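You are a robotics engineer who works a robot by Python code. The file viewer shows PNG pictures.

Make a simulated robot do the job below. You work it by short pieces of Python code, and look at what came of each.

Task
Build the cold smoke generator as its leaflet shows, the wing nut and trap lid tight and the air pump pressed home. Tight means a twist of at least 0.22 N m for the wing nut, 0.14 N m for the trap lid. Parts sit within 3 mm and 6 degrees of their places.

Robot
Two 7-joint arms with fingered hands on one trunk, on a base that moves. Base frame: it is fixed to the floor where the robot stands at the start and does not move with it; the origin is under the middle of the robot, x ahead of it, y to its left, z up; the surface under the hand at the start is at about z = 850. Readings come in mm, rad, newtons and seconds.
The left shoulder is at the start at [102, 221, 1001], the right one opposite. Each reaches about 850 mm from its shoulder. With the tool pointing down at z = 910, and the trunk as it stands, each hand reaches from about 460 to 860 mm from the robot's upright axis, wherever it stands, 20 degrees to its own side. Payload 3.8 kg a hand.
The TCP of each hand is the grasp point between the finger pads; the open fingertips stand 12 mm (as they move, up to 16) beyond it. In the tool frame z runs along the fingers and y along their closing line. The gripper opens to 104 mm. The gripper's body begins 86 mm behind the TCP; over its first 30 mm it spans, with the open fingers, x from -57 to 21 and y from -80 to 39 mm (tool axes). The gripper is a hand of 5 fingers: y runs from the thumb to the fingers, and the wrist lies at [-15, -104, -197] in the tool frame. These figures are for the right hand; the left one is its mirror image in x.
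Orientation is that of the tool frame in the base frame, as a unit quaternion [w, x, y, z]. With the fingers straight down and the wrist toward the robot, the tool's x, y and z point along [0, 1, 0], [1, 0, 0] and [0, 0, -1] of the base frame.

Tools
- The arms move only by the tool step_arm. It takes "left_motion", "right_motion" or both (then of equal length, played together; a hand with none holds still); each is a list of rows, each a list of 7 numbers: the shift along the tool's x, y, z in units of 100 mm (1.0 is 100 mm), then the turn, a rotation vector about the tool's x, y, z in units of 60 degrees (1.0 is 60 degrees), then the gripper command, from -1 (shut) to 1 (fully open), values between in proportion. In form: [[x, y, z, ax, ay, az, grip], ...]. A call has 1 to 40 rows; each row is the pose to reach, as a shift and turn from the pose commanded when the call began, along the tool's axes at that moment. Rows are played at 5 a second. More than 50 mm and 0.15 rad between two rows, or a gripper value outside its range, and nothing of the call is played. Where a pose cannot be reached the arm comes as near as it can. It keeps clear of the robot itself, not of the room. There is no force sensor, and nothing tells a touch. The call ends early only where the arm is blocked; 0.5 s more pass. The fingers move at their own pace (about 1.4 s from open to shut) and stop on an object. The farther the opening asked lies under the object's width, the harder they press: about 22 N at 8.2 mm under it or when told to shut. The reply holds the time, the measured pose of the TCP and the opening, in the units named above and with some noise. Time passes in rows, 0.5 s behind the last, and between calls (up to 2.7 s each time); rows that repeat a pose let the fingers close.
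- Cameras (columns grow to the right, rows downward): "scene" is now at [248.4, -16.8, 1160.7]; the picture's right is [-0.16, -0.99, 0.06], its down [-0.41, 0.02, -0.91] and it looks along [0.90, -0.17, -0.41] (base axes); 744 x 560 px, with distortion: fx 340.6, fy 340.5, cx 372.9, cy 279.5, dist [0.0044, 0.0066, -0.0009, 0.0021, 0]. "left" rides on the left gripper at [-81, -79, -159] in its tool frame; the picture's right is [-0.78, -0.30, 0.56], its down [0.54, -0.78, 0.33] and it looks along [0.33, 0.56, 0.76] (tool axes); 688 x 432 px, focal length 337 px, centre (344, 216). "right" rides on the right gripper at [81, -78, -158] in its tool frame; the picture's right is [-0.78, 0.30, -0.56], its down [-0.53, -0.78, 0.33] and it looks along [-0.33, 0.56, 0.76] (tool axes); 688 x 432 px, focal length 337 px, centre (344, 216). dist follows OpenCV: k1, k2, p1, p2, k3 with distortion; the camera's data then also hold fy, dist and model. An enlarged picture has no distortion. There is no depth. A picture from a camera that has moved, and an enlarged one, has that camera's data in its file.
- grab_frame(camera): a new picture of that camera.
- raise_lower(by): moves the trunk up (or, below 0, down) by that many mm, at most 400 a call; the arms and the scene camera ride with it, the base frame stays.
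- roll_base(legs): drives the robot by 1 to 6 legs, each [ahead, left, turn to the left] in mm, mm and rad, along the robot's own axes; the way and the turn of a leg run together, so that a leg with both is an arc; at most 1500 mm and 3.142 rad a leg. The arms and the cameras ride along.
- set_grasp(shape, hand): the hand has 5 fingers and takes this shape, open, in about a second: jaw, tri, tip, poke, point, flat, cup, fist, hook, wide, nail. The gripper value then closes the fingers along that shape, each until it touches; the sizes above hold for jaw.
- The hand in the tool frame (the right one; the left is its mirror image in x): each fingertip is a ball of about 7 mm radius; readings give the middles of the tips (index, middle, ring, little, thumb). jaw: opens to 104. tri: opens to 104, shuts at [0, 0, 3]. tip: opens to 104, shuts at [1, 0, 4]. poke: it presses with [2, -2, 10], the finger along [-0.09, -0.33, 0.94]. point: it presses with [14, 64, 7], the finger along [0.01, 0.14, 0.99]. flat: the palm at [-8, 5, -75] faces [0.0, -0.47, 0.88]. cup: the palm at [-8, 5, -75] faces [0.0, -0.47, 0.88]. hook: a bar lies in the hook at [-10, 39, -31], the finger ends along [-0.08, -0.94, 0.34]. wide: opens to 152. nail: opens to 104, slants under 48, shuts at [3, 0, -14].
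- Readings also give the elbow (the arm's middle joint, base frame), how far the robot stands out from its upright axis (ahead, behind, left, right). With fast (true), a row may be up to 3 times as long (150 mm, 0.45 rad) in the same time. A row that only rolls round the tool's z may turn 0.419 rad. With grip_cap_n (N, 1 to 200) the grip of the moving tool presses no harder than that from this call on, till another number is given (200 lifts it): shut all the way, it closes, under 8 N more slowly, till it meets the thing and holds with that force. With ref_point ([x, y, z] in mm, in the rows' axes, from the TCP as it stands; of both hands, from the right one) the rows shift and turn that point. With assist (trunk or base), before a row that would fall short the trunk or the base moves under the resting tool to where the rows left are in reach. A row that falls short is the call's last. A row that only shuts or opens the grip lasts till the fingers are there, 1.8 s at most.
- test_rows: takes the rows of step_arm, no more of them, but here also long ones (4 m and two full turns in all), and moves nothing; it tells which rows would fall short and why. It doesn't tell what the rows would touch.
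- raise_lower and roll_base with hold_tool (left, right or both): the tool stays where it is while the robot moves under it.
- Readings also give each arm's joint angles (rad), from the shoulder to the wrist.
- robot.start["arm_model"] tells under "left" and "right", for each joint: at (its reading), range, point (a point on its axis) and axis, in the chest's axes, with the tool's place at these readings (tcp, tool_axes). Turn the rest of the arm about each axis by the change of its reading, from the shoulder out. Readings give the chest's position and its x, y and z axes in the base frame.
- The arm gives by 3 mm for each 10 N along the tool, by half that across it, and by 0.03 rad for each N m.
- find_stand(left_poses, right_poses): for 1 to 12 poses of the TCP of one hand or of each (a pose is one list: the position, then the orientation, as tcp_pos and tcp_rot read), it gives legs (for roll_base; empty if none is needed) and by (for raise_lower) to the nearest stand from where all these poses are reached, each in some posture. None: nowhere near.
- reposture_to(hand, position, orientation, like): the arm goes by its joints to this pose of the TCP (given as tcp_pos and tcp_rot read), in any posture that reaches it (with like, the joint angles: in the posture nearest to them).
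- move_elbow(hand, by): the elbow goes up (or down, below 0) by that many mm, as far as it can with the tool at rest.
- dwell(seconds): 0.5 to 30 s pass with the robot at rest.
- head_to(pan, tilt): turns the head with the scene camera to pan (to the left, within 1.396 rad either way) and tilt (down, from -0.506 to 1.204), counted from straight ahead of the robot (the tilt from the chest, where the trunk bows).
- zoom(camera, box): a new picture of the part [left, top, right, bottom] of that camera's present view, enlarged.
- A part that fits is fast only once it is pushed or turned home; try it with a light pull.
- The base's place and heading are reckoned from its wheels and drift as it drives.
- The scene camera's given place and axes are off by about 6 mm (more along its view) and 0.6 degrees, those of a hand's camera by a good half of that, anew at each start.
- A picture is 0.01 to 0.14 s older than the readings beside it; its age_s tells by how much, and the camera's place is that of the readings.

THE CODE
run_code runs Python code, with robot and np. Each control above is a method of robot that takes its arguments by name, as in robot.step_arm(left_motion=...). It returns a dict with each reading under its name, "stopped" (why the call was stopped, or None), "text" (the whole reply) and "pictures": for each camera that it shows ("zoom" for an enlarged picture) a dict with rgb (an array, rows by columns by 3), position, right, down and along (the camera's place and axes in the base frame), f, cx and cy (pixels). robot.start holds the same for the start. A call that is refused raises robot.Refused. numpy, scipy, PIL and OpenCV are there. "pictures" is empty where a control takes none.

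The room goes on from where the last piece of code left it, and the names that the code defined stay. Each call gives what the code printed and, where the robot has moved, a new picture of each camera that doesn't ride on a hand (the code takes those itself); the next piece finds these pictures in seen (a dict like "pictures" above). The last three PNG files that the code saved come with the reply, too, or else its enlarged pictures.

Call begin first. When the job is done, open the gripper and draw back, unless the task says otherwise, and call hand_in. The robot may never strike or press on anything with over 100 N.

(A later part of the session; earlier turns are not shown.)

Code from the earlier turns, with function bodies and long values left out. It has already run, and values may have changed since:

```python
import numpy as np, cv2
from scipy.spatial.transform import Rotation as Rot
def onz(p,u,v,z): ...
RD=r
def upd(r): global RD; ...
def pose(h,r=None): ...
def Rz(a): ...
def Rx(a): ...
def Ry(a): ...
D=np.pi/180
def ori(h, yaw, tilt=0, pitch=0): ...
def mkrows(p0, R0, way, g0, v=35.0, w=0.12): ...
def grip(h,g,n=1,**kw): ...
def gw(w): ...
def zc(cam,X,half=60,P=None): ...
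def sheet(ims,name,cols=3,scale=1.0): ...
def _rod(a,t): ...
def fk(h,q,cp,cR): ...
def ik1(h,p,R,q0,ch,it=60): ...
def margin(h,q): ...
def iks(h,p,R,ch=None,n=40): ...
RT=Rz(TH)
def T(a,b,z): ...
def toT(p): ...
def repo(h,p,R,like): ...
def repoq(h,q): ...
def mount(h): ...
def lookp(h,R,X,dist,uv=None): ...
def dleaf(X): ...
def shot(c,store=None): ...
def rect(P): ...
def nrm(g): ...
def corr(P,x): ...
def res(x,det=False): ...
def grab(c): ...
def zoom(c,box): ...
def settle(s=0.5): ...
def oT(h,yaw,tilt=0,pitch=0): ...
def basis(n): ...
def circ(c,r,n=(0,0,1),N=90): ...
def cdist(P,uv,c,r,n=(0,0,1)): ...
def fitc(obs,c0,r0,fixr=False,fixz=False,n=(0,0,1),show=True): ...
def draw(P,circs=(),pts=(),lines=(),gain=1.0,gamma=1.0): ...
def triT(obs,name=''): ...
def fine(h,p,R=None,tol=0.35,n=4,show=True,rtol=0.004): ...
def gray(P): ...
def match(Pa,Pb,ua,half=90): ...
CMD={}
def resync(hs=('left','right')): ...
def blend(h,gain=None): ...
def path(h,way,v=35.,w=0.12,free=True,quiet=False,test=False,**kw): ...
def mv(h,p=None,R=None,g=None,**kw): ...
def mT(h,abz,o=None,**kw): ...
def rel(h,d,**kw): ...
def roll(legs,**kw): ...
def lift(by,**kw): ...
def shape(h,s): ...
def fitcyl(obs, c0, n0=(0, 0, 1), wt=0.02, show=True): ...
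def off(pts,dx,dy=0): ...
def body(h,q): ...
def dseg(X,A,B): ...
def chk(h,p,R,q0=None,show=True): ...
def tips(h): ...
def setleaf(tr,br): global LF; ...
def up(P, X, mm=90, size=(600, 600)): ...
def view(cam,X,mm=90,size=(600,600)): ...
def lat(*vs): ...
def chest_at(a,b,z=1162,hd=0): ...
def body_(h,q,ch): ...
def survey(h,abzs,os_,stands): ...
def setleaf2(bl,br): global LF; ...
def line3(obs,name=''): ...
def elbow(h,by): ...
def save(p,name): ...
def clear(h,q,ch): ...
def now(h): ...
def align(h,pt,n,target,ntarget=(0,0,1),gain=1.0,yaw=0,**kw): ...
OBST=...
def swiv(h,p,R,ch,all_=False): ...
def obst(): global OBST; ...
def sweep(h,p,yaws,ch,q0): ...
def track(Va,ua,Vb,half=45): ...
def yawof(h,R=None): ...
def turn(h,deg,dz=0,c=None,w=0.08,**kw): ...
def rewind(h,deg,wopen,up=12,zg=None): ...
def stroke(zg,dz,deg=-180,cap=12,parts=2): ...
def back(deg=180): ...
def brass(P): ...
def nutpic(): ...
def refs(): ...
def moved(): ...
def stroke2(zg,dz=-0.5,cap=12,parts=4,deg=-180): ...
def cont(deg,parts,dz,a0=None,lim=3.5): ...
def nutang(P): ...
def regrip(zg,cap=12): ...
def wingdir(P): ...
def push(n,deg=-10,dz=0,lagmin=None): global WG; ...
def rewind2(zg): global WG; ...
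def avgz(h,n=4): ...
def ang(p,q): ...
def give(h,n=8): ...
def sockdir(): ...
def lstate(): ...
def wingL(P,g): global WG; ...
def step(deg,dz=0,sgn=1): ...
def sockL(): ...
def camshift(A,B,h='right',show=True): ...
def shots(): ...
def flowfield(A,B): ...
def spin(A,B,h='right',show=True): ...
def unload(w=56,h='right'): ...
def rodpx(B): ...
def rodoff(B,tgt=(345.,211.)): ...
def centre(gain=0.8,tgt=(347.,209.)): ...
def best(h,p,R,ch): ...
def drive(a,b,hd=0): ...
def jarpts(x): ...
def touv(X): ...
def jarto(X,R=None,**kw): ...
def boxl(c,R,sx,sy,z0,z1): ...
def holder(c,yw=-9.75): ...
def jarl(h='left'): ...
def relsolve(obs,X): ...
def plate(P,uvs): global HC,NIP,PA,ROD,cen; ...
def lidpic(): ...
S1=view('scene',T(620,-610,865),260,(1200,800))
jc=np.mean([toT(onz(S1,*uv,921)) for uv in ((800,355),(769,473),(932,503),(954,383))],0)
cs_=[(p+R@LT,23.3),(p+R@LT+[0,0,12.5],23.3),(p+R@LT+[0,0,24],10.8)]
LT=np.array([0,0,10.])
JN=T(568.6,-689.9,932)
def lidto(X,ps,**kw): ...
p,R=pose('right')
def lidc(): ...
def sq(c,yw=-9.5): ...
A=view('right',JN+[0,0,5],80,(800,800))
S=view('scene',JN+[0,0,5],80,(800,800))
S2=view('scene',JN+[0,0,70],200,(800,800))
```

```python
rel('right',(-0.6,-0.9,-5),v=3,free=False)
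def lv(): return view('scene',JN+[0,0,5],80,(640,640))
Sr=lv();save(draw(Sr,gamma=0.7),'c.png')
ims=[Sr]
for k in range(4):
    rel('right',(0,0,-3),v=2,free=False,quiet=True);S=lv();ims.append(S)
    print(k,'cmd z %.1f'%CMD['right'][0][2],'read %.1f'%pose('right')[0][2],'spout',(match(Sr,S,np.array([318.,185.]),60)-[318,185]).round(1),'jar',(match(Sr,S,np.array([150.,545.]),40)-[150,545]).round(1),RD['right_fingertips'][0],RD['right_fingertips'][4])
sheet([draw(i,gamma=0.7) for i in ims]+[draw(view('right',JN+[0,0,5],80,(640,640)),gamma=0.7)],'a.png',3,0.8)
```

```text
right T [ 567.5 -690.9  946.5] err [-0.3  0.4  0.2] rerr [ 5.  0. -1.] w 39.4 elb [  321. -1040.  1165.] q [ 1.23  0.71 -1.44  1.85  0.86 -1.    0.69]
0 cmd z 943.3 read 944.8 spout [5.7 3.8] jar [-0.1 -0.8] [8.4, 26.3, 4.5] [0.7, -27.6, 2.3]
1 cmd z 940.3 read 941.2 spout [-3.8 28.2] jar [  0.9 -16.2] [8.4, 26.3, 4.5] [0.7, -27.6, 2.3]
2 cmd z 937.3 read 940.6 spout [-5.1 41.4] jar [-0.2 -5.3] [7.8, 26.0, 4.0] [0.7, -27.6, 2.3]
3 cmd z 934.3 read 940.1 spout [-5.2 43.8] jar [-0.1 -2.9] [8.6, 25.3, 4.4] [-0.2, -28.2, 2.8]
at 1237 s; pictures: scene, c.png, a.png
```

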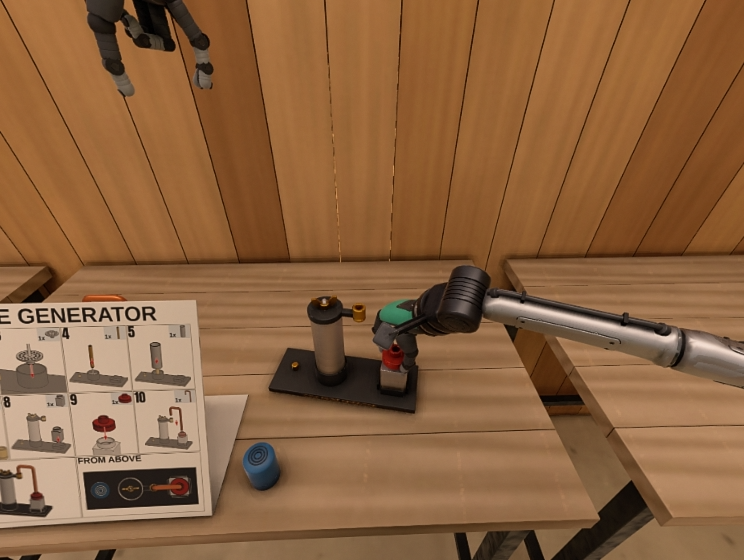

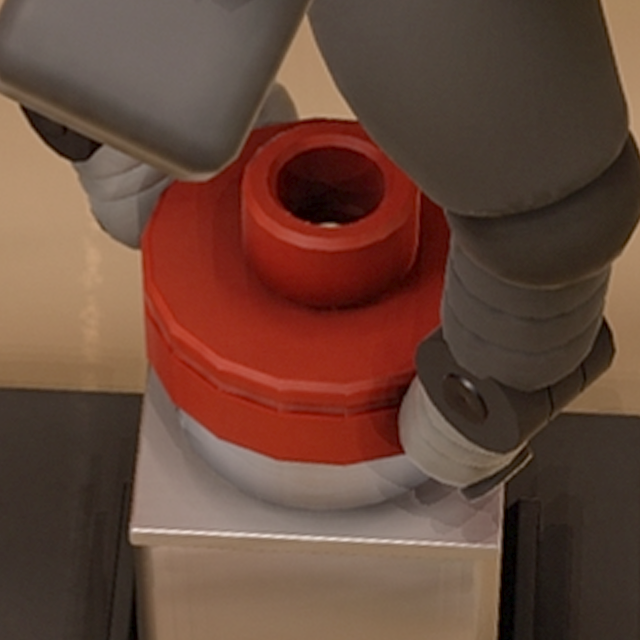

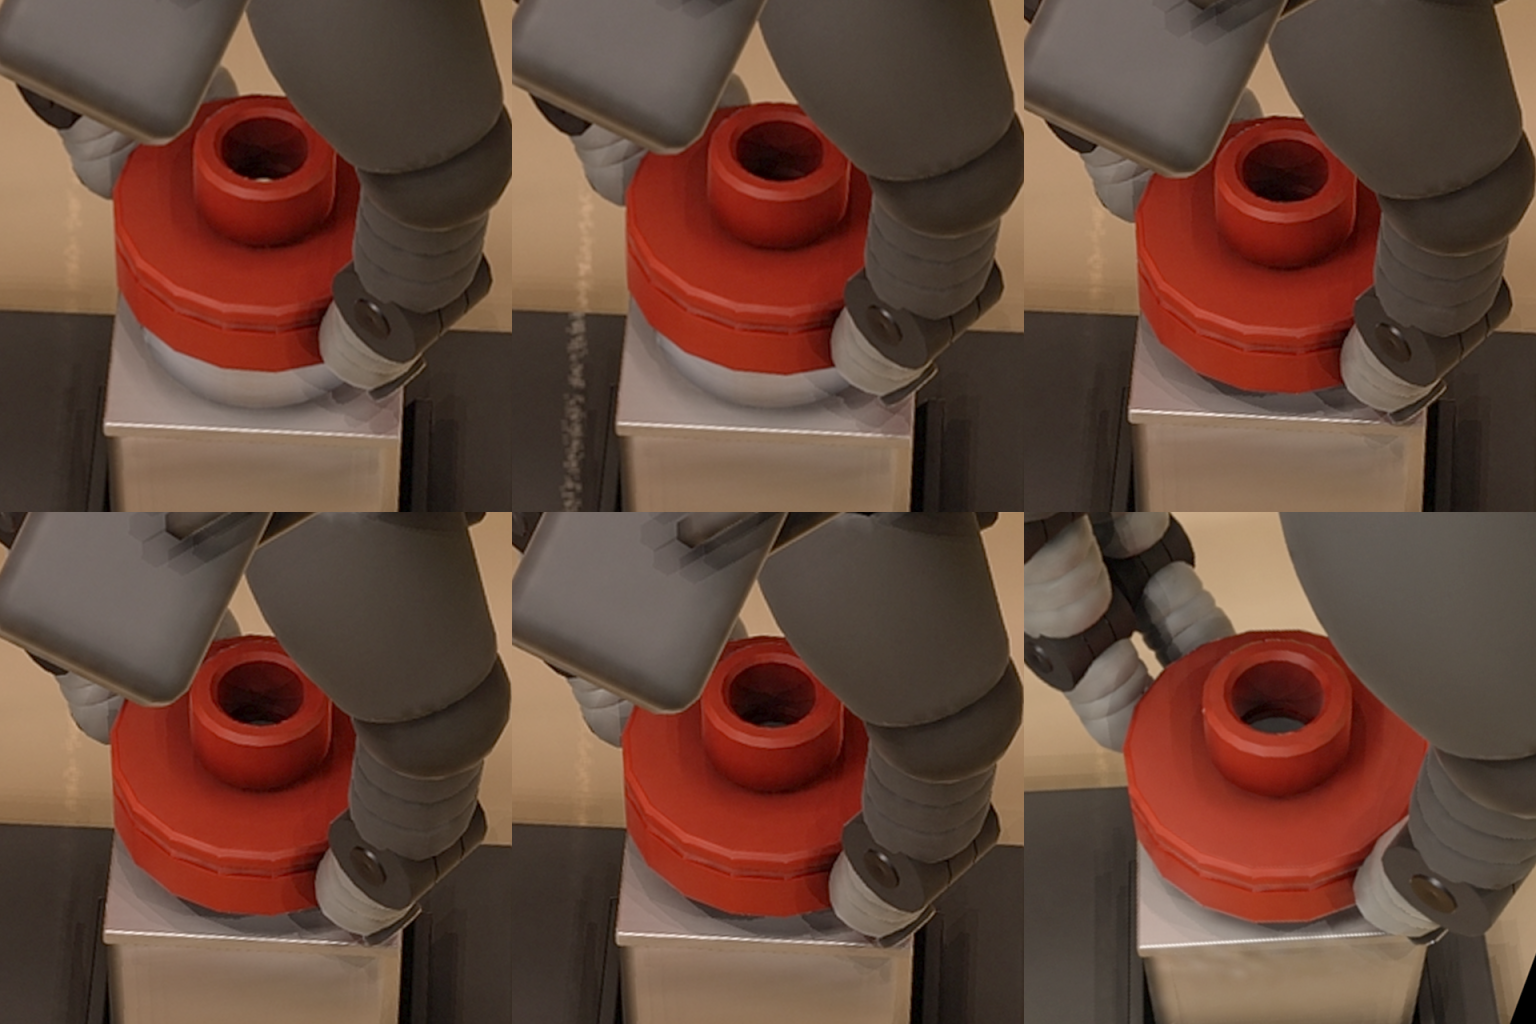

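```python
mv('right',np.r_[CMD['right'][0][:2],938.],v=2,free=False)
def rv(): return view('right',JN+[0,0,5],80,(640,640))
def rzerr(h='right'):
    p1,R1_=pose(h);return toT(Rot.from_matrix(R1_@CMD[h][1].T).as_rotvec())[2]*1000
REF=refs();ims=[lv()]
for k in range(4):
    turn('right',-16,-0.15,quiet=True,w=0.06)
    print('yaw %.0f'%yawof('right'),'err',toT(pose('right')[0]-CMD['right'][0]).round(1),'rz %.0f'%rzerr(),RD['right_fingertips'][0],RD['right_fingertips'][4],RD['right_gripper_width']);now('right');ims.append(rv())
sheet([draw(i,gamma=0.7) for i in ims]+[draw(view('scene',JN+[0,0,70],260,(640,640)),gamma=0.7)],'a.png',3,0.8)
```

```text
right T [ 566.3 -689.4  940.5] err [-1.5  2.   2.5] rerr [ 4. -1. -1.] w 40.6 elb [  320. -1041.  1168.] q [ 1.23  0.71 -1.46  1.84  0.85 -0.98  0.7 ]
yaw 16 err [0.9 1.3 1.9] rz -2 [8.6, 25.3, 4.4] [0.3, -28.9, 2.3] 40.7
   clear ((168, 'cam'), (13, 'tips', 'jar'))
yaw -0 err [-0.1  2.1  2.6] rz -3 [8.0, 26.3, 4.8] [1.9, -28.0, 2.8] 40.5
   clear ((141, 'cam'), (13, 'tips', 'jar'))
yaw -16 err [0.1 1.8 2.5] rz 2 [9.3, 25.6, 3.4] [0.3, -27.8, 3.7] 40.9
   clear ((125, 'cam'), (11, 'tips', 'jar'))
yaw -32 err [0.1 1.  2. ] rz 1 [9.3, 25.6, 3.4] [0.3, -27.8, 3.7] 40.9
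   clear ((121, 'cam'), (12, 'tips', 'jar'))
at 1243 s; pictures: scene, a.png
```

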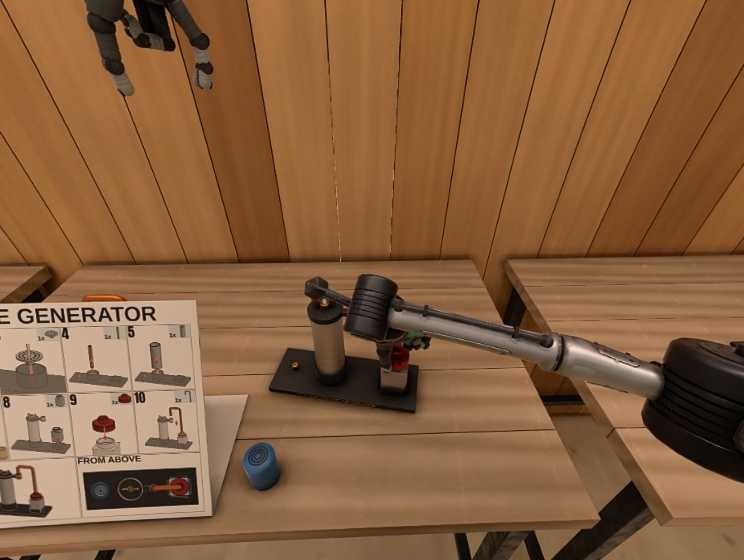

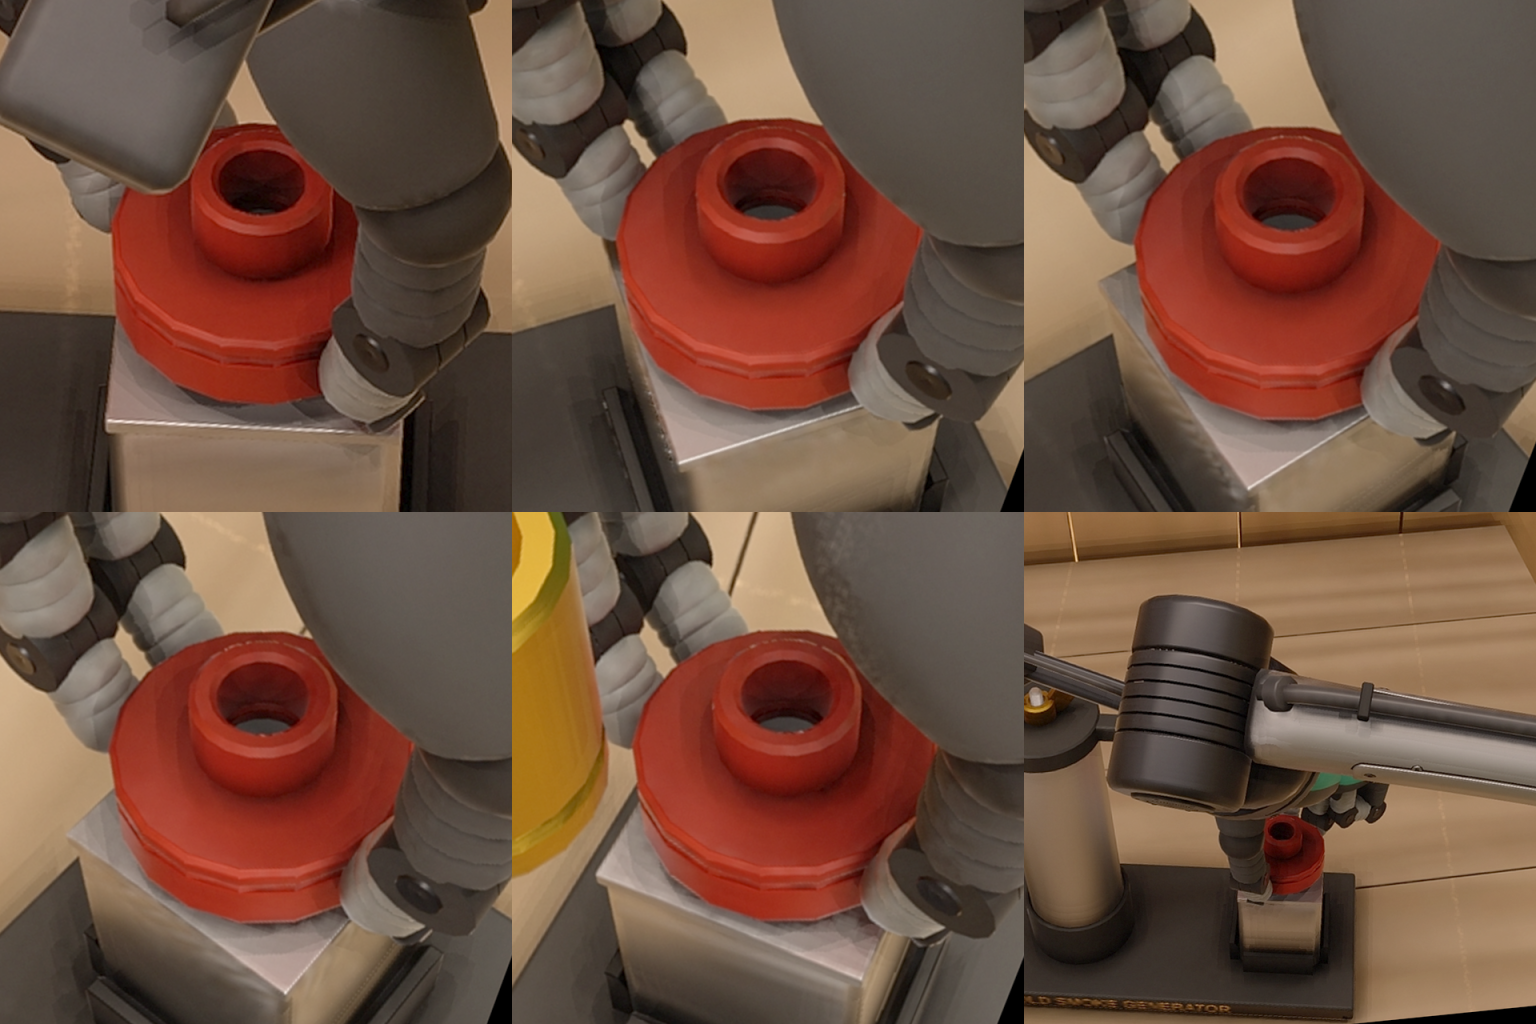

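```python
OBST.pop('jar',None)
LH=[]
def lidh(S):
    # spout against the jar's shoulder corner, in mm of height, relative to the first look
    a=match(LHR,S,np.array([322.,240.]),55)-[322,240];b=match(LHR,S,np.array([150.,535.]),36)-[150,535]
    print('   lid down %.1f mm, side %.1f; jar px'%((a-b)[1]/5.0,(a-b)[0]/8),b.round(1))
grip('right',gw(58));print('free err',toT(pose('right')[0]-CMD['right'][0]).round(1))
rel('right',(0,0.8,1.0),quiet=True,free=False)
turn('right',64,quiet=True,w=0.12)
LHR=lv();ims=[LHR]
def stroke(n=4,deg=-16,dz=-0.2,cap=12,press=-0.6):
    grip('right',-1,grip_cap_n=cap);rel('right',(0,0,press),quiet=True,free=False)
    for k in range(n):
        turn('right',deg,dz,quiet=True,w=0.07)
        t=RD['right_fingertips']
        print(' yaw %.0f'%yawof('right'),'z %.1f'%CMD['right'][0][2],'err',toT(pose('right')[0]-CMD['right'][0]).round(1),'rz %.0f'%rzerr(),t[0],t[4],RD['right_gripper_width'])
        if rzerr()>11 or t[4][0]<-3.5: return True
    return False
def back(up=0.6):
    A1=grab('right');grip('right',gw(58));settle(0.5);t=spin(A1,grab('right'))
    turn('right',32-yawof('right'),up,quiet=True,w=0.12);S=lv();lidh(S);return S,t
f=stroke();S,t=back();ims.append(S)
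sheet([draw(i,gamma=0.7) for i in ims],'a.png',2,1)
```

```text
right w 56.9 [[9.5, 36.0, 3.4], [-8.9, 35.6, 2.9], [-25.4, -7.0, -58.6], [-36.0, -7.5, -63.0], [-0.1, -37.0, 2.7]] [754.6, -479.9, 937.4]
free err [-0.4  0.1 -0. ]
right w 41.1 [[8.9, 26.0, 4.4], [-9.7, 27.0, 3.4], [-25.2, -6.4, -56.7], [-36.0, -7.9, -62.1], [0.0, -28.7, 2.6]] [753.3, -478.2, 939.1]
 yaw 16 z 937.6 err [-0.1  2.7  0.2] rz 1 [8.6, 24.4, 3.7] [-1.1, -28.8, 3.0] 38.0
 yaw -0 z 937.4 err [0.5 0.8 0.6] rz 1 [8.6, 24.4, 3.7] [-1.1, -28.8, 3.0] 37.8
 yaw -16 z 937.2 err [0.9 0.8 0.3] rz -1 [8.6, 24.4, 3.7] [-0.1, -29.2, 2.8] 38.4
 yaw -32 z 937.0 err [-0.3  0.4  0.8] rz -2 [8.6, 24.4, 3.7] [-0.1, -29.2, 2.8] 38.7
right w 58.1 [[9.2, 35.3, 4.2], [-9.3, 37.0, 3.8], [-24.6, -7.2, -55.7], [-35.5, -8.2, -62.7], [-0.7, -36.2, 3.0]] [754.1, -478.5, 936.1]
   spring 0.0 mrad -> -0.00 N m
   lid down 0.9 mm, side 0.2; jar px [-4.3 -0.1]
at 1259 s; pictures: scene, a.png
```

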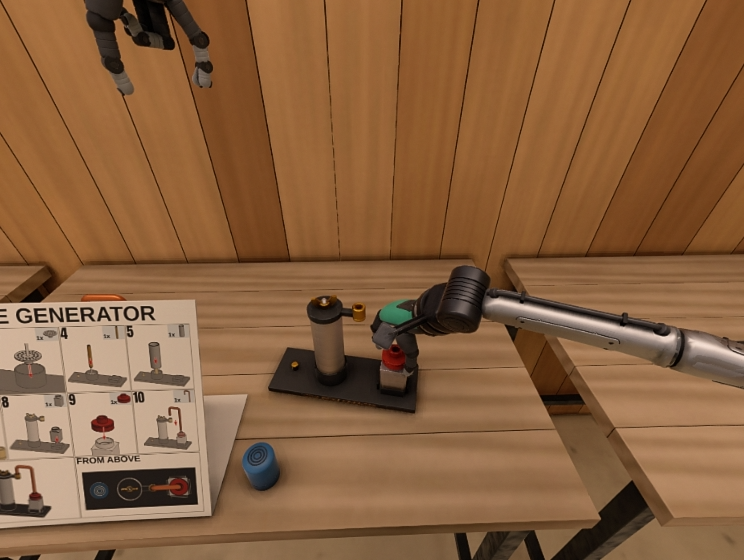

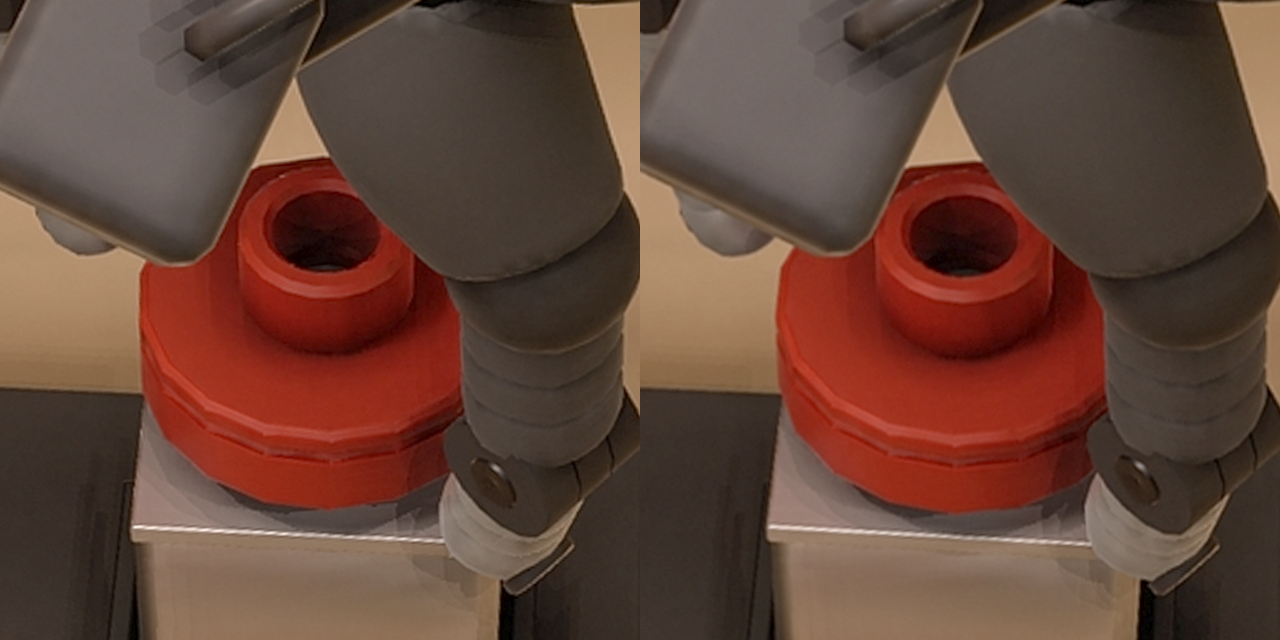

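```python
ims=[]
for s_ in range(2):
    f=stroke(dz=-0.18);S,t=back();ims.append(S)
    if f or t<-3: break
print(moved())
sheet([draw(i,gamma=0.7) for i in ims],'a.png',2,1)
```

```text
right w 39.6 [[8.1, 25.5, 4.5], [-8.6, 25.2, 3.9], [-25.4, -7.2, -58.1], [-35.7, -8.8, -64.7], [-0.6, -29.1, 2.8]] [755.1, -479.8, 937.5]
 yaw 16 z 936.8 err [ 0.2 -0.9  0.4] rz -5 [8.9, 25.2, 4.5] [-0.6, -29.1, 2.8] 38.0
 yaw 0 z 936.6 err [-0.3  0.2 -0.1] rz -3 [8.9, 25.2, 4.5] [0.7, -29.6, 2.8] 38.7
 yaw -16 z 936.5 err [-0.   0.6  0.1] rz 5 [8.9, 25.2, 4.5] [0.2, -29.5, 3.3] 38.6
 yaw -32 z 936.3 err [-0.4  0.5  0.1] rz -2 [8.9, 25.2, 4.5] [0.2, -29.5, 3.3] 38.6
right w 57.5 [[9.0, 34.8, 4.2], [-8.6, 35.5, 4.3], [-24.7, -7.7, -56.5], [-36.6, -7.7, -62.7], [-0.6, -37.1, 2.7]] [754.3, -478.7, 936.0]
   spring 0.4 mrad -> -0.01 N m
   lid down 1.5 mm, side 0.3; jar px [-6.2  0.7]
right w 39.5 [[9.5, 24.8, 3.7], [-8.0, 25.3, 3.8], [-24.7, -7.0, -58.2], [-36.0, -7.4, -64.2], [0.6, -29.3, 3.2]] [753.9, -478.3, 936.4]
 yaw 16 z 936.1 err [-0.4  0.9  0.2] rz -6 [9.9, 24.0, 4.0] [-1.5, -30.1, 4.0] 37.7
 yaw 0 z 935.9 err [-0.5  2.2 -1. ] rz -3 [9.5, 25.4, 3.7] [0.1, -29.5, 3.0] 37.8
 yaw -16 z 935.7 err [-0.1  2.5 -0.9] rz -2 [9.5, 25.4, 3.7] [0.1, -29.5, 3.0] 37.8
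 yaw -32 z 935.6 err [-0.6  2.1 -1.2] rz 3 [9.5, 25.4, 3.7] [0.8, -29.3, 3.9] 38.9
right w 58.5 [[9.4, 36.3, 3.8], [-9.3, 36.3, 4.0], [-24.9, -7.7, -55.9], [-37.2, -7.7, -61.8], [0.9, -37.4, 2.5]] [754.7, -478.3, 935.8]
   spring -1.0 mrad -> 0.03 N m
   lid down 2.2 mm, side 0.4; jar px [-6.6 -0. ]
(array([-0.1,  0. ]), array([-0.3,  0.6]))
at 1281 s; pictures: scene, a.png
```

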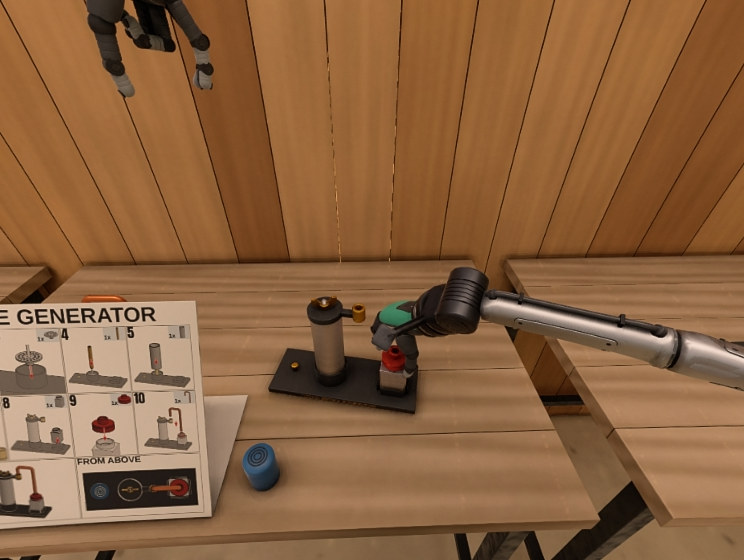

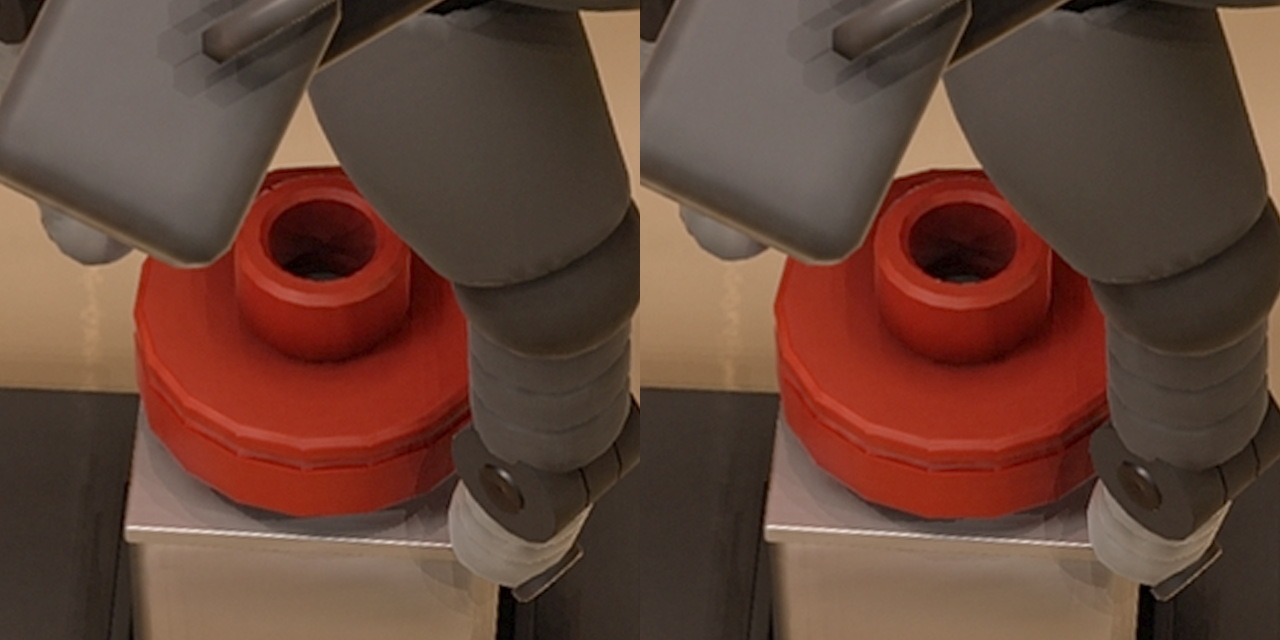

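```python
ims=[]
for s_ in range(2):
    f=stroke(n=5,deg=-12.8,dz=-0.12,cap=14);S,t=back();ims.append(S)
    if f or t<-3: break
print(moved())
sheet([draw(i,gamma=0.7) for i in ims],'a.png',2,1)
```

```text
right w 40.1 [[8.5, 25.3, 3.9], [-9.0, 25.1, 3.5], [-24.8, -7.9, -57.9], [-35.4, -8.0, -63.2], [0.1, -30.2, 2.6]] [755.1, -477.7, 935.1]
 yaw 19 z 935.4 err [ 0.5  1.1 -0.3] rz -1 [8.5, 25.3, 3.9] [0.1, -30.2, 2.6] 38.7
 yaw 6 z 935.3 err [ 0.3  1.3 -0.3] rz 2 [9.7, 24.6, 3.8] [-1.4, -30.3, 2.6] 38.5
 yaw -6 z 935.2 err [ 0.4 -0.2 -0.8] rz 0 [9.2, 24.5, 3.2] [0.2, -30.2, 3.2] 38.5
 yaw -19 z 935.1 err [-0.4  0.5  0.8] rz -0 [9.2, 24.2, 3.3] [-0.7, -30.4, 2.7] 38.4
 yaw -32 z 935.0 err [-0.2  0.1  0.7] rz 12 [9.2, 24.2, 3.3] [-0.7, -30.4, 2.7] 38.4
right w 58.4 [[8.8, 35.8, 3.9], [-8.9, 36.1, 3.9], [-25.5, -7.3, -56.5], [-35.8, -8.6, -62.6], [-0.3, -37.3, 3.3]] [754.4, -479.4, 935.0]
   spring -10.8 mrad -> 0.36 N m
   lid down 2.8 mm, side 0.5; jar px [-6.9 -0.2]
(array([-0.1,  0. ]), array([-0.3,  0.6]))
at 1294 s; pictures: scene, a.png
```

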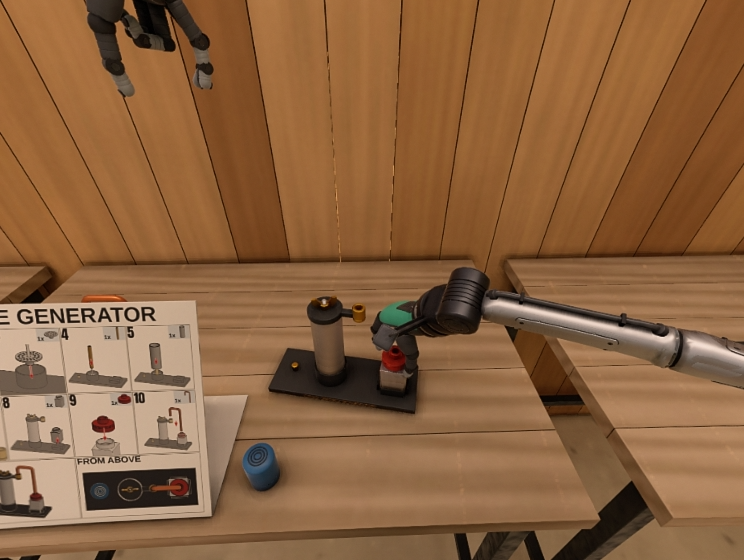

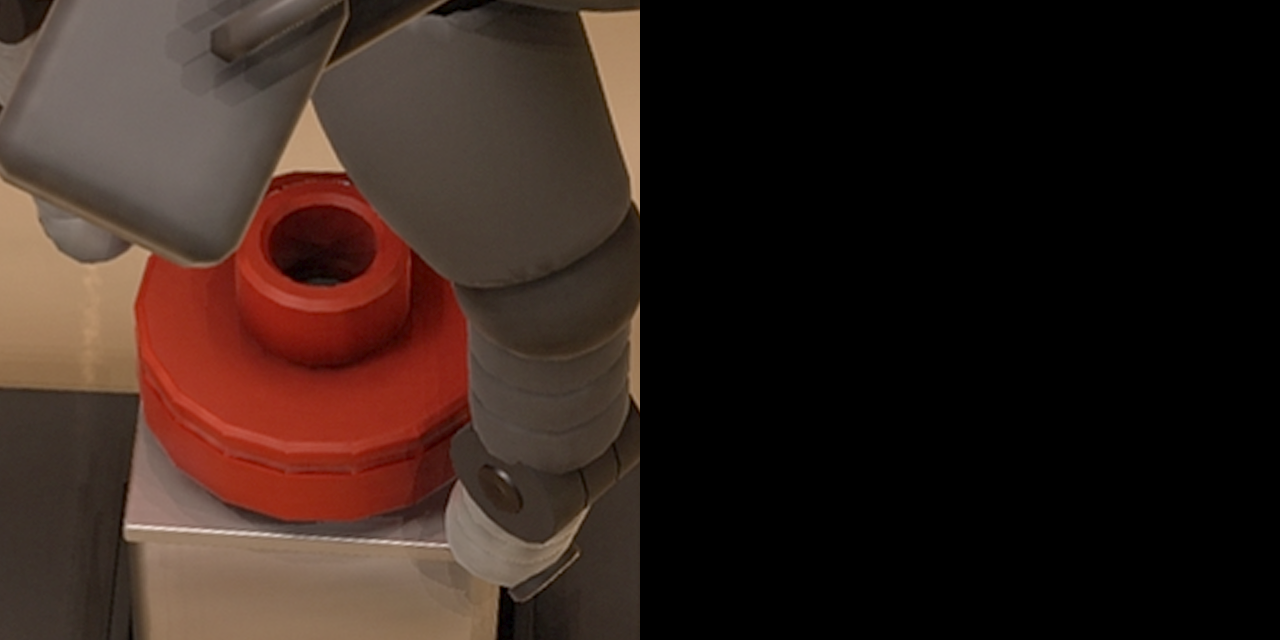

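```python
f=stroke(n=4,deg=-3,dz=0,cap=14,press=0)
A=rv()
A1=grab('right');grip('right',gw(58));settle(0.5);t=spin(A1,grab('right'))
print(moved())
turn('right',-10-yawof('right'),quiet=True)
rel('right',(0,-5,45),v=10);rel('right',(0,-25,90),v=20);now('right')
mT('right',(590,-790,1200),(10,));
S=view('scene',JN+[0,0,-15],110,(800,800));R_=view('right',JN+[0,0,-15],110,(800,800))
sheet([draw(i,gamma=0.6) for i in (S,R_)],'a.png',2,1)
```

```text
right w 39.7 [[9.6, 25.6, 4.9], [-8.7, 25.8, 3.7], [-24.7, -6.6, -57.4], [-35.8, -7.9, -64.4], [0.2, -31.4, 3.1]] [755.5, -478.8, 935.6]
 yaw 29 z 935.6 err [ 0.6 -0.1 -0.1] rz 2 [9.2, 23.2, 3.9] [-0.5, -30.4, 3.1] 38.0
 yaw 26 z 935.6 err [ 0.7 -0.3  0.1] rz -1 [9.2, 23.2, 3.9] [-0.5, -30.4, 3.1] 37.2
 yaw 23 z 935.6 err [ 0.9 -0.5  0. ] rz 1 [9.2, 23.2, 3.9] [-1.0, -29.7, 3.5] 37.2
 yaw 20 z 935.6 err [ 0.5  0.3 -0.2] rz 4 [10.5, 24.5, 4.2] [-1.0, -29.7, 3.5] 36.9
right w 58.5 [[9.1, 36.0, 4.2], [-8.2, 35.3, 4.5], [-24.8, -7.3, -56.3], [-36.8, -8.4, -63.2], [-0.5, -38.4, 3.0]] [753.3, -478.6, 934.5]
   spring -0.3 mrad -> 0.01 N m
(array([-0.1,  0. ]), array([-0.6,  0.6]))
right T [ 567.7 -696.2  979.7] err [-0.2 -0.7 -0.9] rerr [ 4. -4. -2.] w 58.5 elb [  343. -1002.  1160.] q [ 1.23  0.55 -1.38  1.88  0.61 -1.57  1.44]
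right T [ 567.8 -720.4 1069.4] err [ 0.   0.3 -1. ] rerr [ 4. -5.  1.] w 58.5 elb [  345. -1017.  1198.] q [ 1.35  0.61 -1.25  1.95  0.78 -1.68  1.35]
   clear ((186, 'cam'), (78, 'tips', 'sock'))
right T [ 591.1 -788.8 1199.3] err [ 1.1  1.2 -0.7] rerr [2. 1. 4.] w 58.5 elb [  321. -1064.  1246.] q [ 1.51  0.78 -1.03  1.84  1.15 -1.59  0.75]
at 1307 s; pictures: scene, a.png
```

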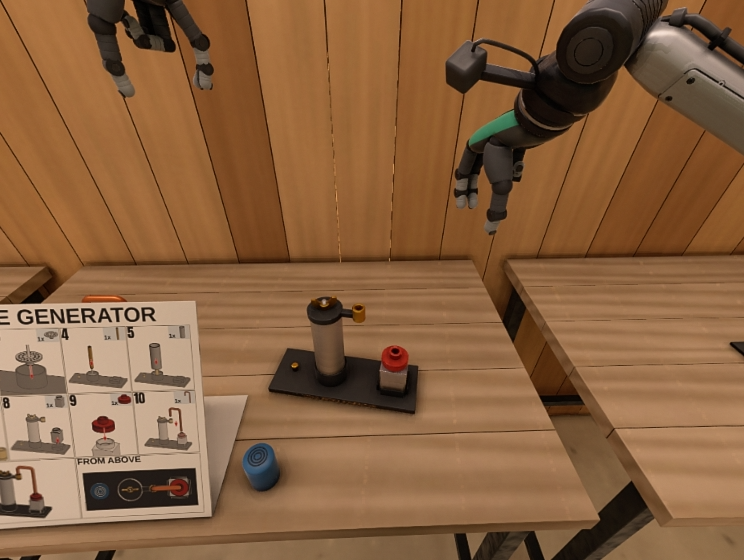

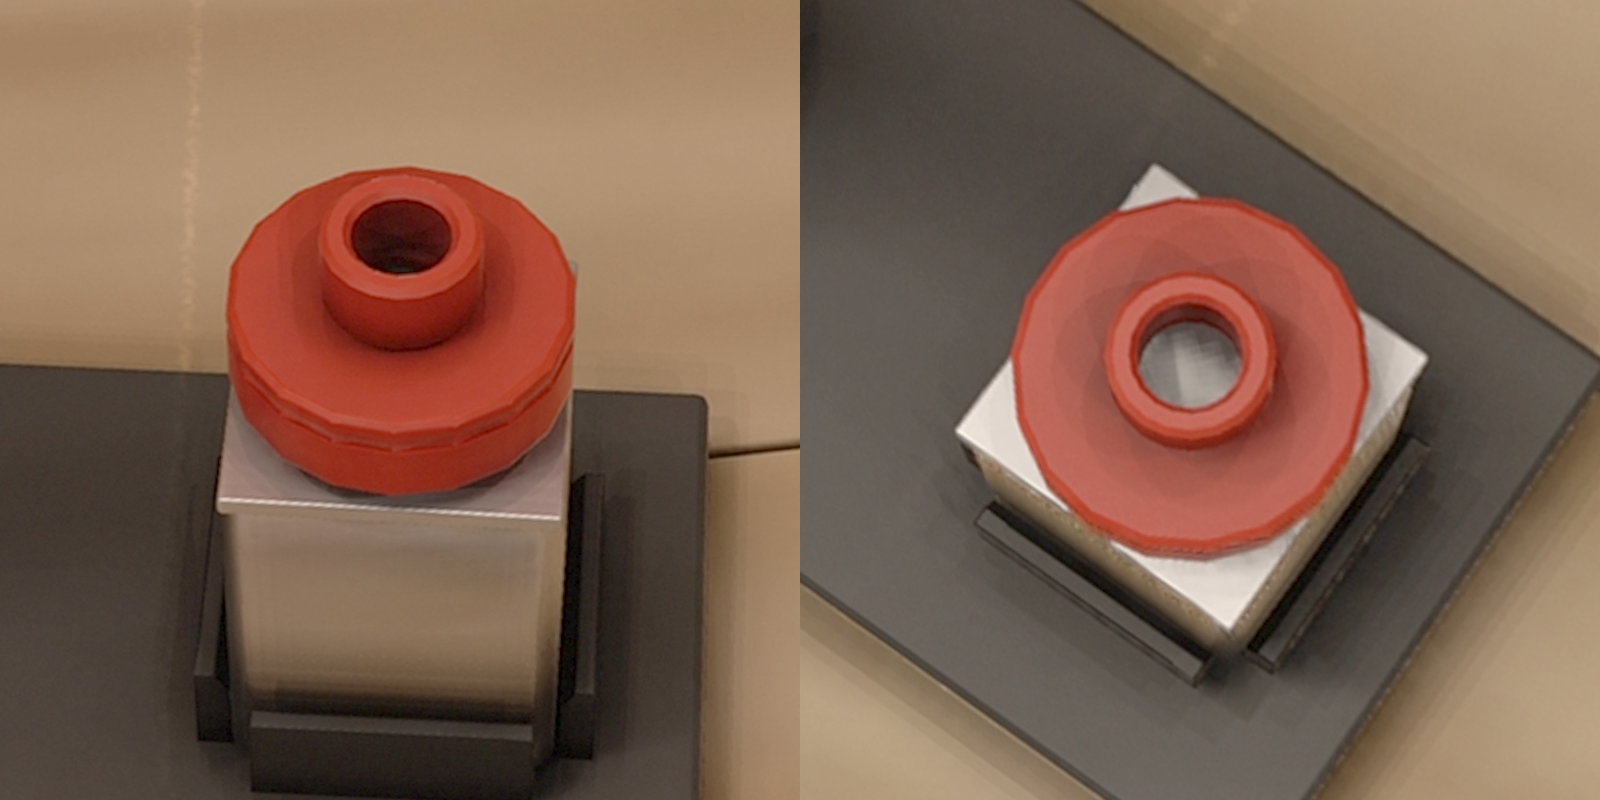

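```python
PL=T(567.9,-690.5,935.6)
mv('right',PL+T(0,-25,130),oT('right',10));mv('right',PL+T(0,-3,45),v=20);now('right')
mv('right',PL+T(0,0,12),oT('right',28),v=10);mv('right',PL,v=5,free=False)
grip('right',-1,grip_cap_n=14);settle(0.5)
ims=[rv()]
for k in range(5):
    turn('right',-5,-0.05,quiet=True,w=0.05);t=RD['right_fingertips']
    print(' yaw %.0f'%yawof('right'),'err',toT(pose('right')[0]-CMD['right'][0]).round(1),'rz %.0f'%rzerr(),t[0],t[1],t[4],RD['right_gripper_width'],moved()[1]);ims.append(rv())
    if rzerr()>8: break
sheet([draw(i,gamma=0.7) for i in ims],'a.png',3,0.8)
```

```text
right T [ 570.2 -715.5 1066.9] err [2.3 0.  1.3] rerr [2. 1. 2.] w 58.5 elb [  333. -1040.  1190.] q [ 1.32  0.69 -1.21  1.97  0.87 -1.46  1.  ]
right T [ 568.1 -693.2  982.4] err [0.2 0.3 1.8] rerr [1. 1. 1.] w 58.5 elb [  329. -1025.  1157.] q [ 1.19  0.64 -1.33  1.92  0.69 -1.34  1.08]
   clear ((162, 'cam'), (30, 'palm', 'sock'))
right T [ 568.4 -691.1  947. ] err [ 0.5 -0.6 -0.6] rerr [ 1.  4. -4.] w 58.5 elb [  318. -1034.  1151.] q [ 1.15  0.69 -1.36  1.86  0.79 -1.08  0.74]
right T [ 567.9 -690.2  935.8] err [0.  0.3 0.2] rerr [ 4.  4. -3.] w 58.5 elb [  315. -1036.  1143.] q [ 1.13  0.69 -1.36  1.85  0.77 -1.06  0.75]
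right w 39.1 [[9.4, 28.5, 3.9], [-8.7, 25.5, 3.8], [-25.3, -5.8, -63.5], [-36.1, -7.3, -67.8], [0.8, -28.8, 2.6]] [755.1, -478.3, 935.9]
 yaw 23 err [0.9 0.5 0. ] rz 5 [10.2, 29.4, 4.0] [-8.7, 25.5, 3.8] [-1.6, -28.4, 3.1] 39.0 [-0.4  0.8]
 yaw 18 err [-0.2  0.5  1.4] rz 2 [10.2, 29.4, 4.0] [-8.7, 25.5, 3.8] [1.2, -28.0, 3.3] 39.0 [-0.4  0.7]
 yaw 13 err [-0.2  0.6  1.6] rz 5 [10.2, 29.4, 4.0] [-8.7, 25.5, 3.8] [1.2, -28.0, 3.3] 38.9 [-0.4  0.6]
 yaw 8 err [-0.9 -0.8 -0.4] rz 0 [7.9, 25.9, 3.4] [-8.8, 23.8, 3.4] [2.2, -28.9, 2.6] 38.9 [-0.5  0.6]
 yaw 3 err [-1.2 -0.2 -0.3] rz 4 [7.9, 25.9, 3.4] [-8.2, 25.3, 4.0] [-0.7, -28.9, 3.3] 38.2 [-0.5  0.5]
at 1319 s; pictures: scene, a.png
```

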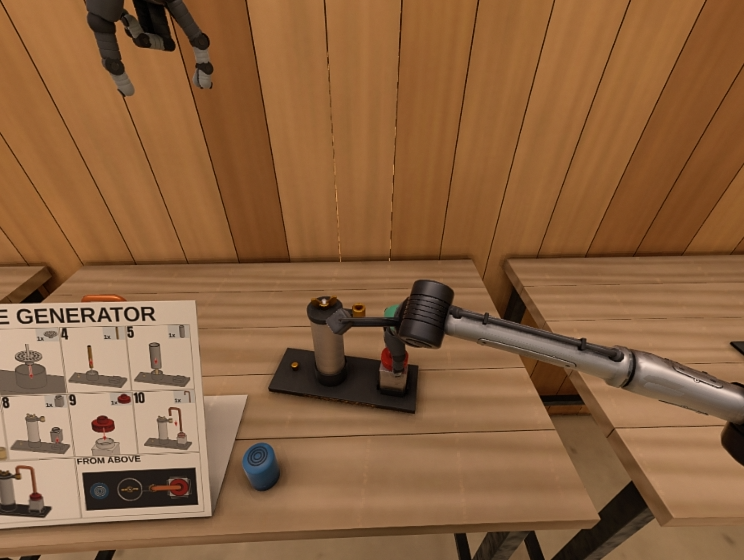

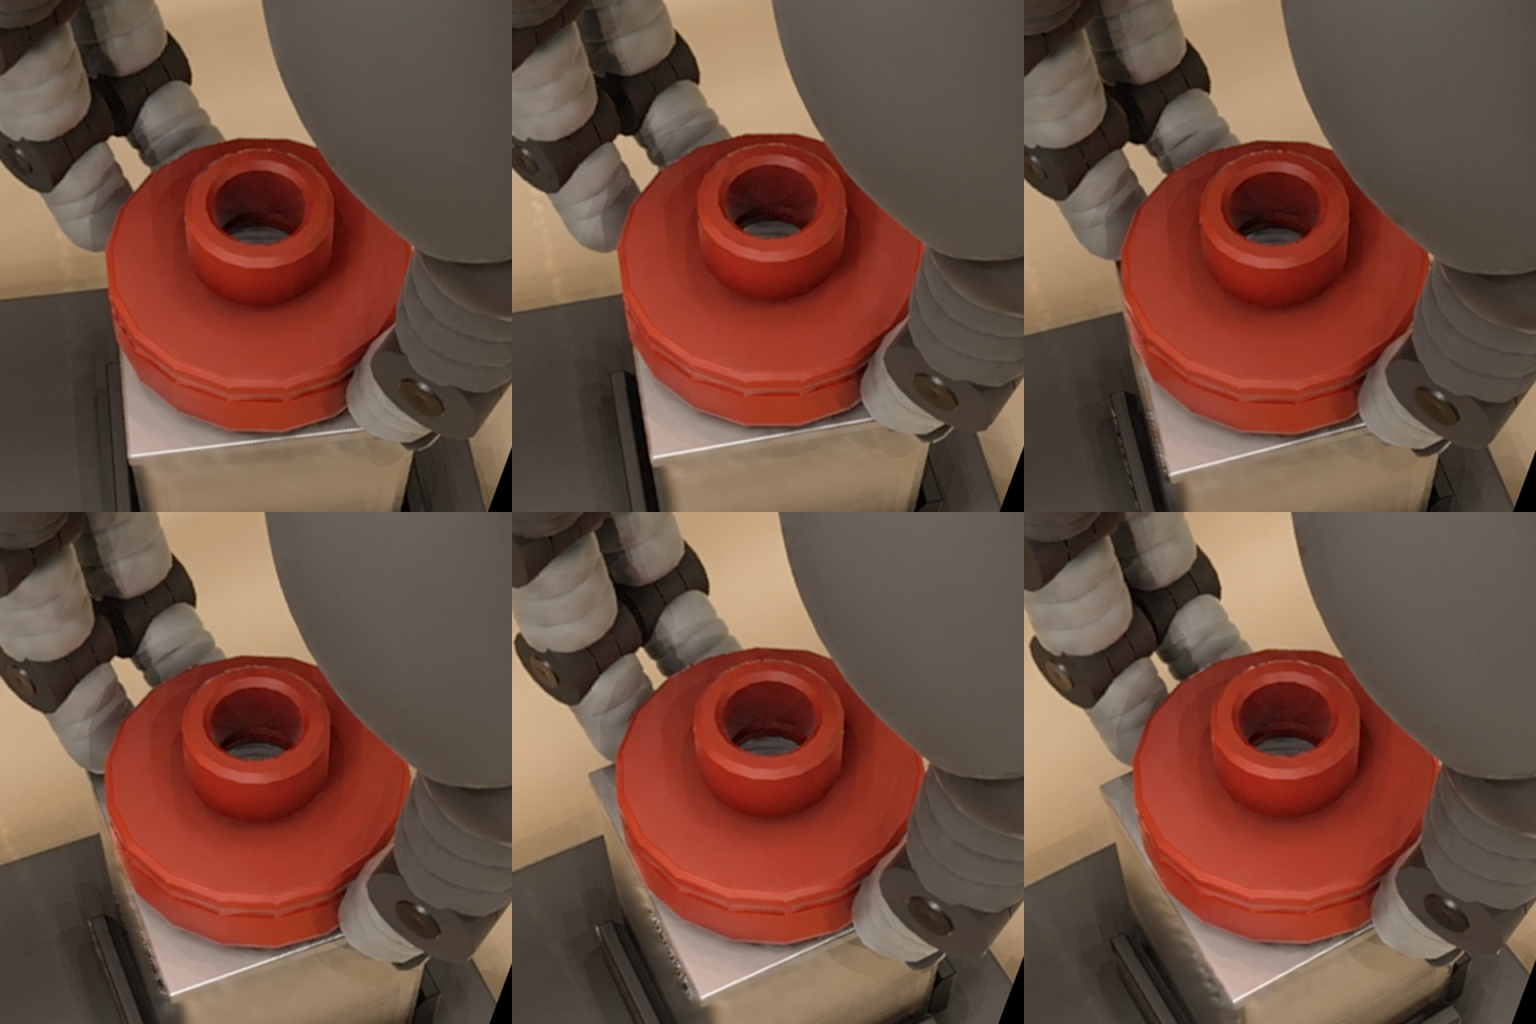

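```python
def stroke(n=4,deg=-16,dz=-0.1,cap=14,press=0,regrip=True):
    if regrip: grip('right',gw(48));grip('right',-1,grip_cap_n=cap)
    if press: rel('right',(0,0,press),quiet=True,free=False)
    out=[]
    for k in range(n):
        turn('right',deg,dz,quiet=True,w=0.07);t=RD['right_fingertips'];out.append(rv())
        print(' yaw %.0f'%yawof('right'),'z %.1f'%CMD['right'][0][2],'err',toT(pose('right')[0]-CMD['right'][0]).round(1),'rz %.0f'%rzerr(),t[0],t[1],t[4],RD['right_gripper_width'])
        if rzerr()>9 or t[4][0]<-3.5: return True,out
    return False,out
f,o=stroke(n=3,deg=-9,dz=-0.08,regrip=False);S,t=back(up=1.2);ims=[S]
if not f:
    f,o=stroke(n=6,deg=-9.5,dz=-0.08);S,t=back(up=0.3);ims.append(S)
print(moved())
sheet([draw(i,gamma=0.7) for i in ims+o[-4:]],'a.png',3,0.8)
```

```text
yaw -6 z 935.3 err [ 0.2  1.  -0.3] rz -5 [9.9, 25.6, 4.7] [-9.5, 24.9, 4.1] [0.0, -28.8, 2.8] 38.4
 yaw -15 z 935.2 err [ 0.1  1.5 -0.2] rz 2 [9.9, 25.6, 4.7] [-9.5, 24.9, 4.1] [0.0, -28.8, 2.8] 38.4
 yaw -24 z 935.1 err [-0.4  1.1  0.1] rz 8 [9.9, 25.6, 4.7] [-7.8, 27.9, 4.9] [-2.0, -28.9, 2.9] 38.2
right w 57.9 [[8.8, 35.4, 4.1], [-7.6, 36.4, 3.7], [-25.0, -7.2, -55.2], [-36.3, -8.6, -62.5], [0.0, -36.7, 3.0]] [753.6, -478.4, 935.1]
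   spring -9.4 mrad -> 0.31 N m
   lid down 3.3 mm, side 0.5; jar px [-6.9 -0.1]
right w 47.3 [[9.2, 31.0, 4.0], [-8.8, 31.1, 4.4], [-25.1, -7.1, -54.9], [-35.9, -7.6, -62.6], [0.5, -31.4, 2.9]] [753.5, -478.9, 936.3]
right w 40.2 [[9.3, 27.0, 3.8], [-9.4, 27.0, 2.8], [-24.1, -6.1, -62.9], [-36.1, -8.0, -67.8], [0.6, -27.8, 1.9]] [753.3, -478.7, 936.3]
 yaw 23 z 936.2 err [-0.5  1.  -0.8] rz 3 [9.7, 26.1, 3.9] [-9.4, 27.0, 2.8] [-1.1, -28.0, 3.2] 39.7
 yaw 13 z 936.2 err [-0.7  0.6 -0.5] rz 6 [9.7, 26.1, 3.9] [-9.4, 27.0, 2.8] [-0.9, -27.6, 3.6] 39.1
 yaw 4 z 936.1 err [-0.8  0.6 -0.4] rz -4 [8.1, 25.5, 4.8] [-9.1, 25.9, 4.4] [1.2, -28.6, 4.0] 37.7
 yaw -6 z 936.0 err [-1.   0.6 -0.4] rz -3 [8.1, 25.5, 4.8] [-9.1, 25.9, 4.4] [1.2, -28.6, 4.0] 37.7
 yaw -15 z 935.9 err [-1.1  0.6 -0.4] rz 4 [8.9, 25.2, 4.2] [-9.1, 25.9, 4.4] [-0.6, -27.2, 2.7] 37.9
 yaw -25 z 935.8 err [-0.5  1.6 -1. ] rz 6 [9.1, 25.1, 4.4] [-8.2, 27.2, 4.4] [-1.8, -28.4, 3.0] 38.0
right w 57.5 [[8.9, 36.3, 4.7], [-8.2, 34.9, 3.6], [-25.3, -8.0, -57.7], [-36.9, -7.3, -63.3], [0.2, -37.9, 3.0]] [753.9, -479.1, 933.8]
   spring -3.8 mrad -> 0.13 N m
   lid down 3.5 mm, side 0.2; jar px [-3.7  1.6]
(array([-0.1,  0.1]), array([-0.2,  0.6]))
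at 1340 s; pictures: scene, a.png
```

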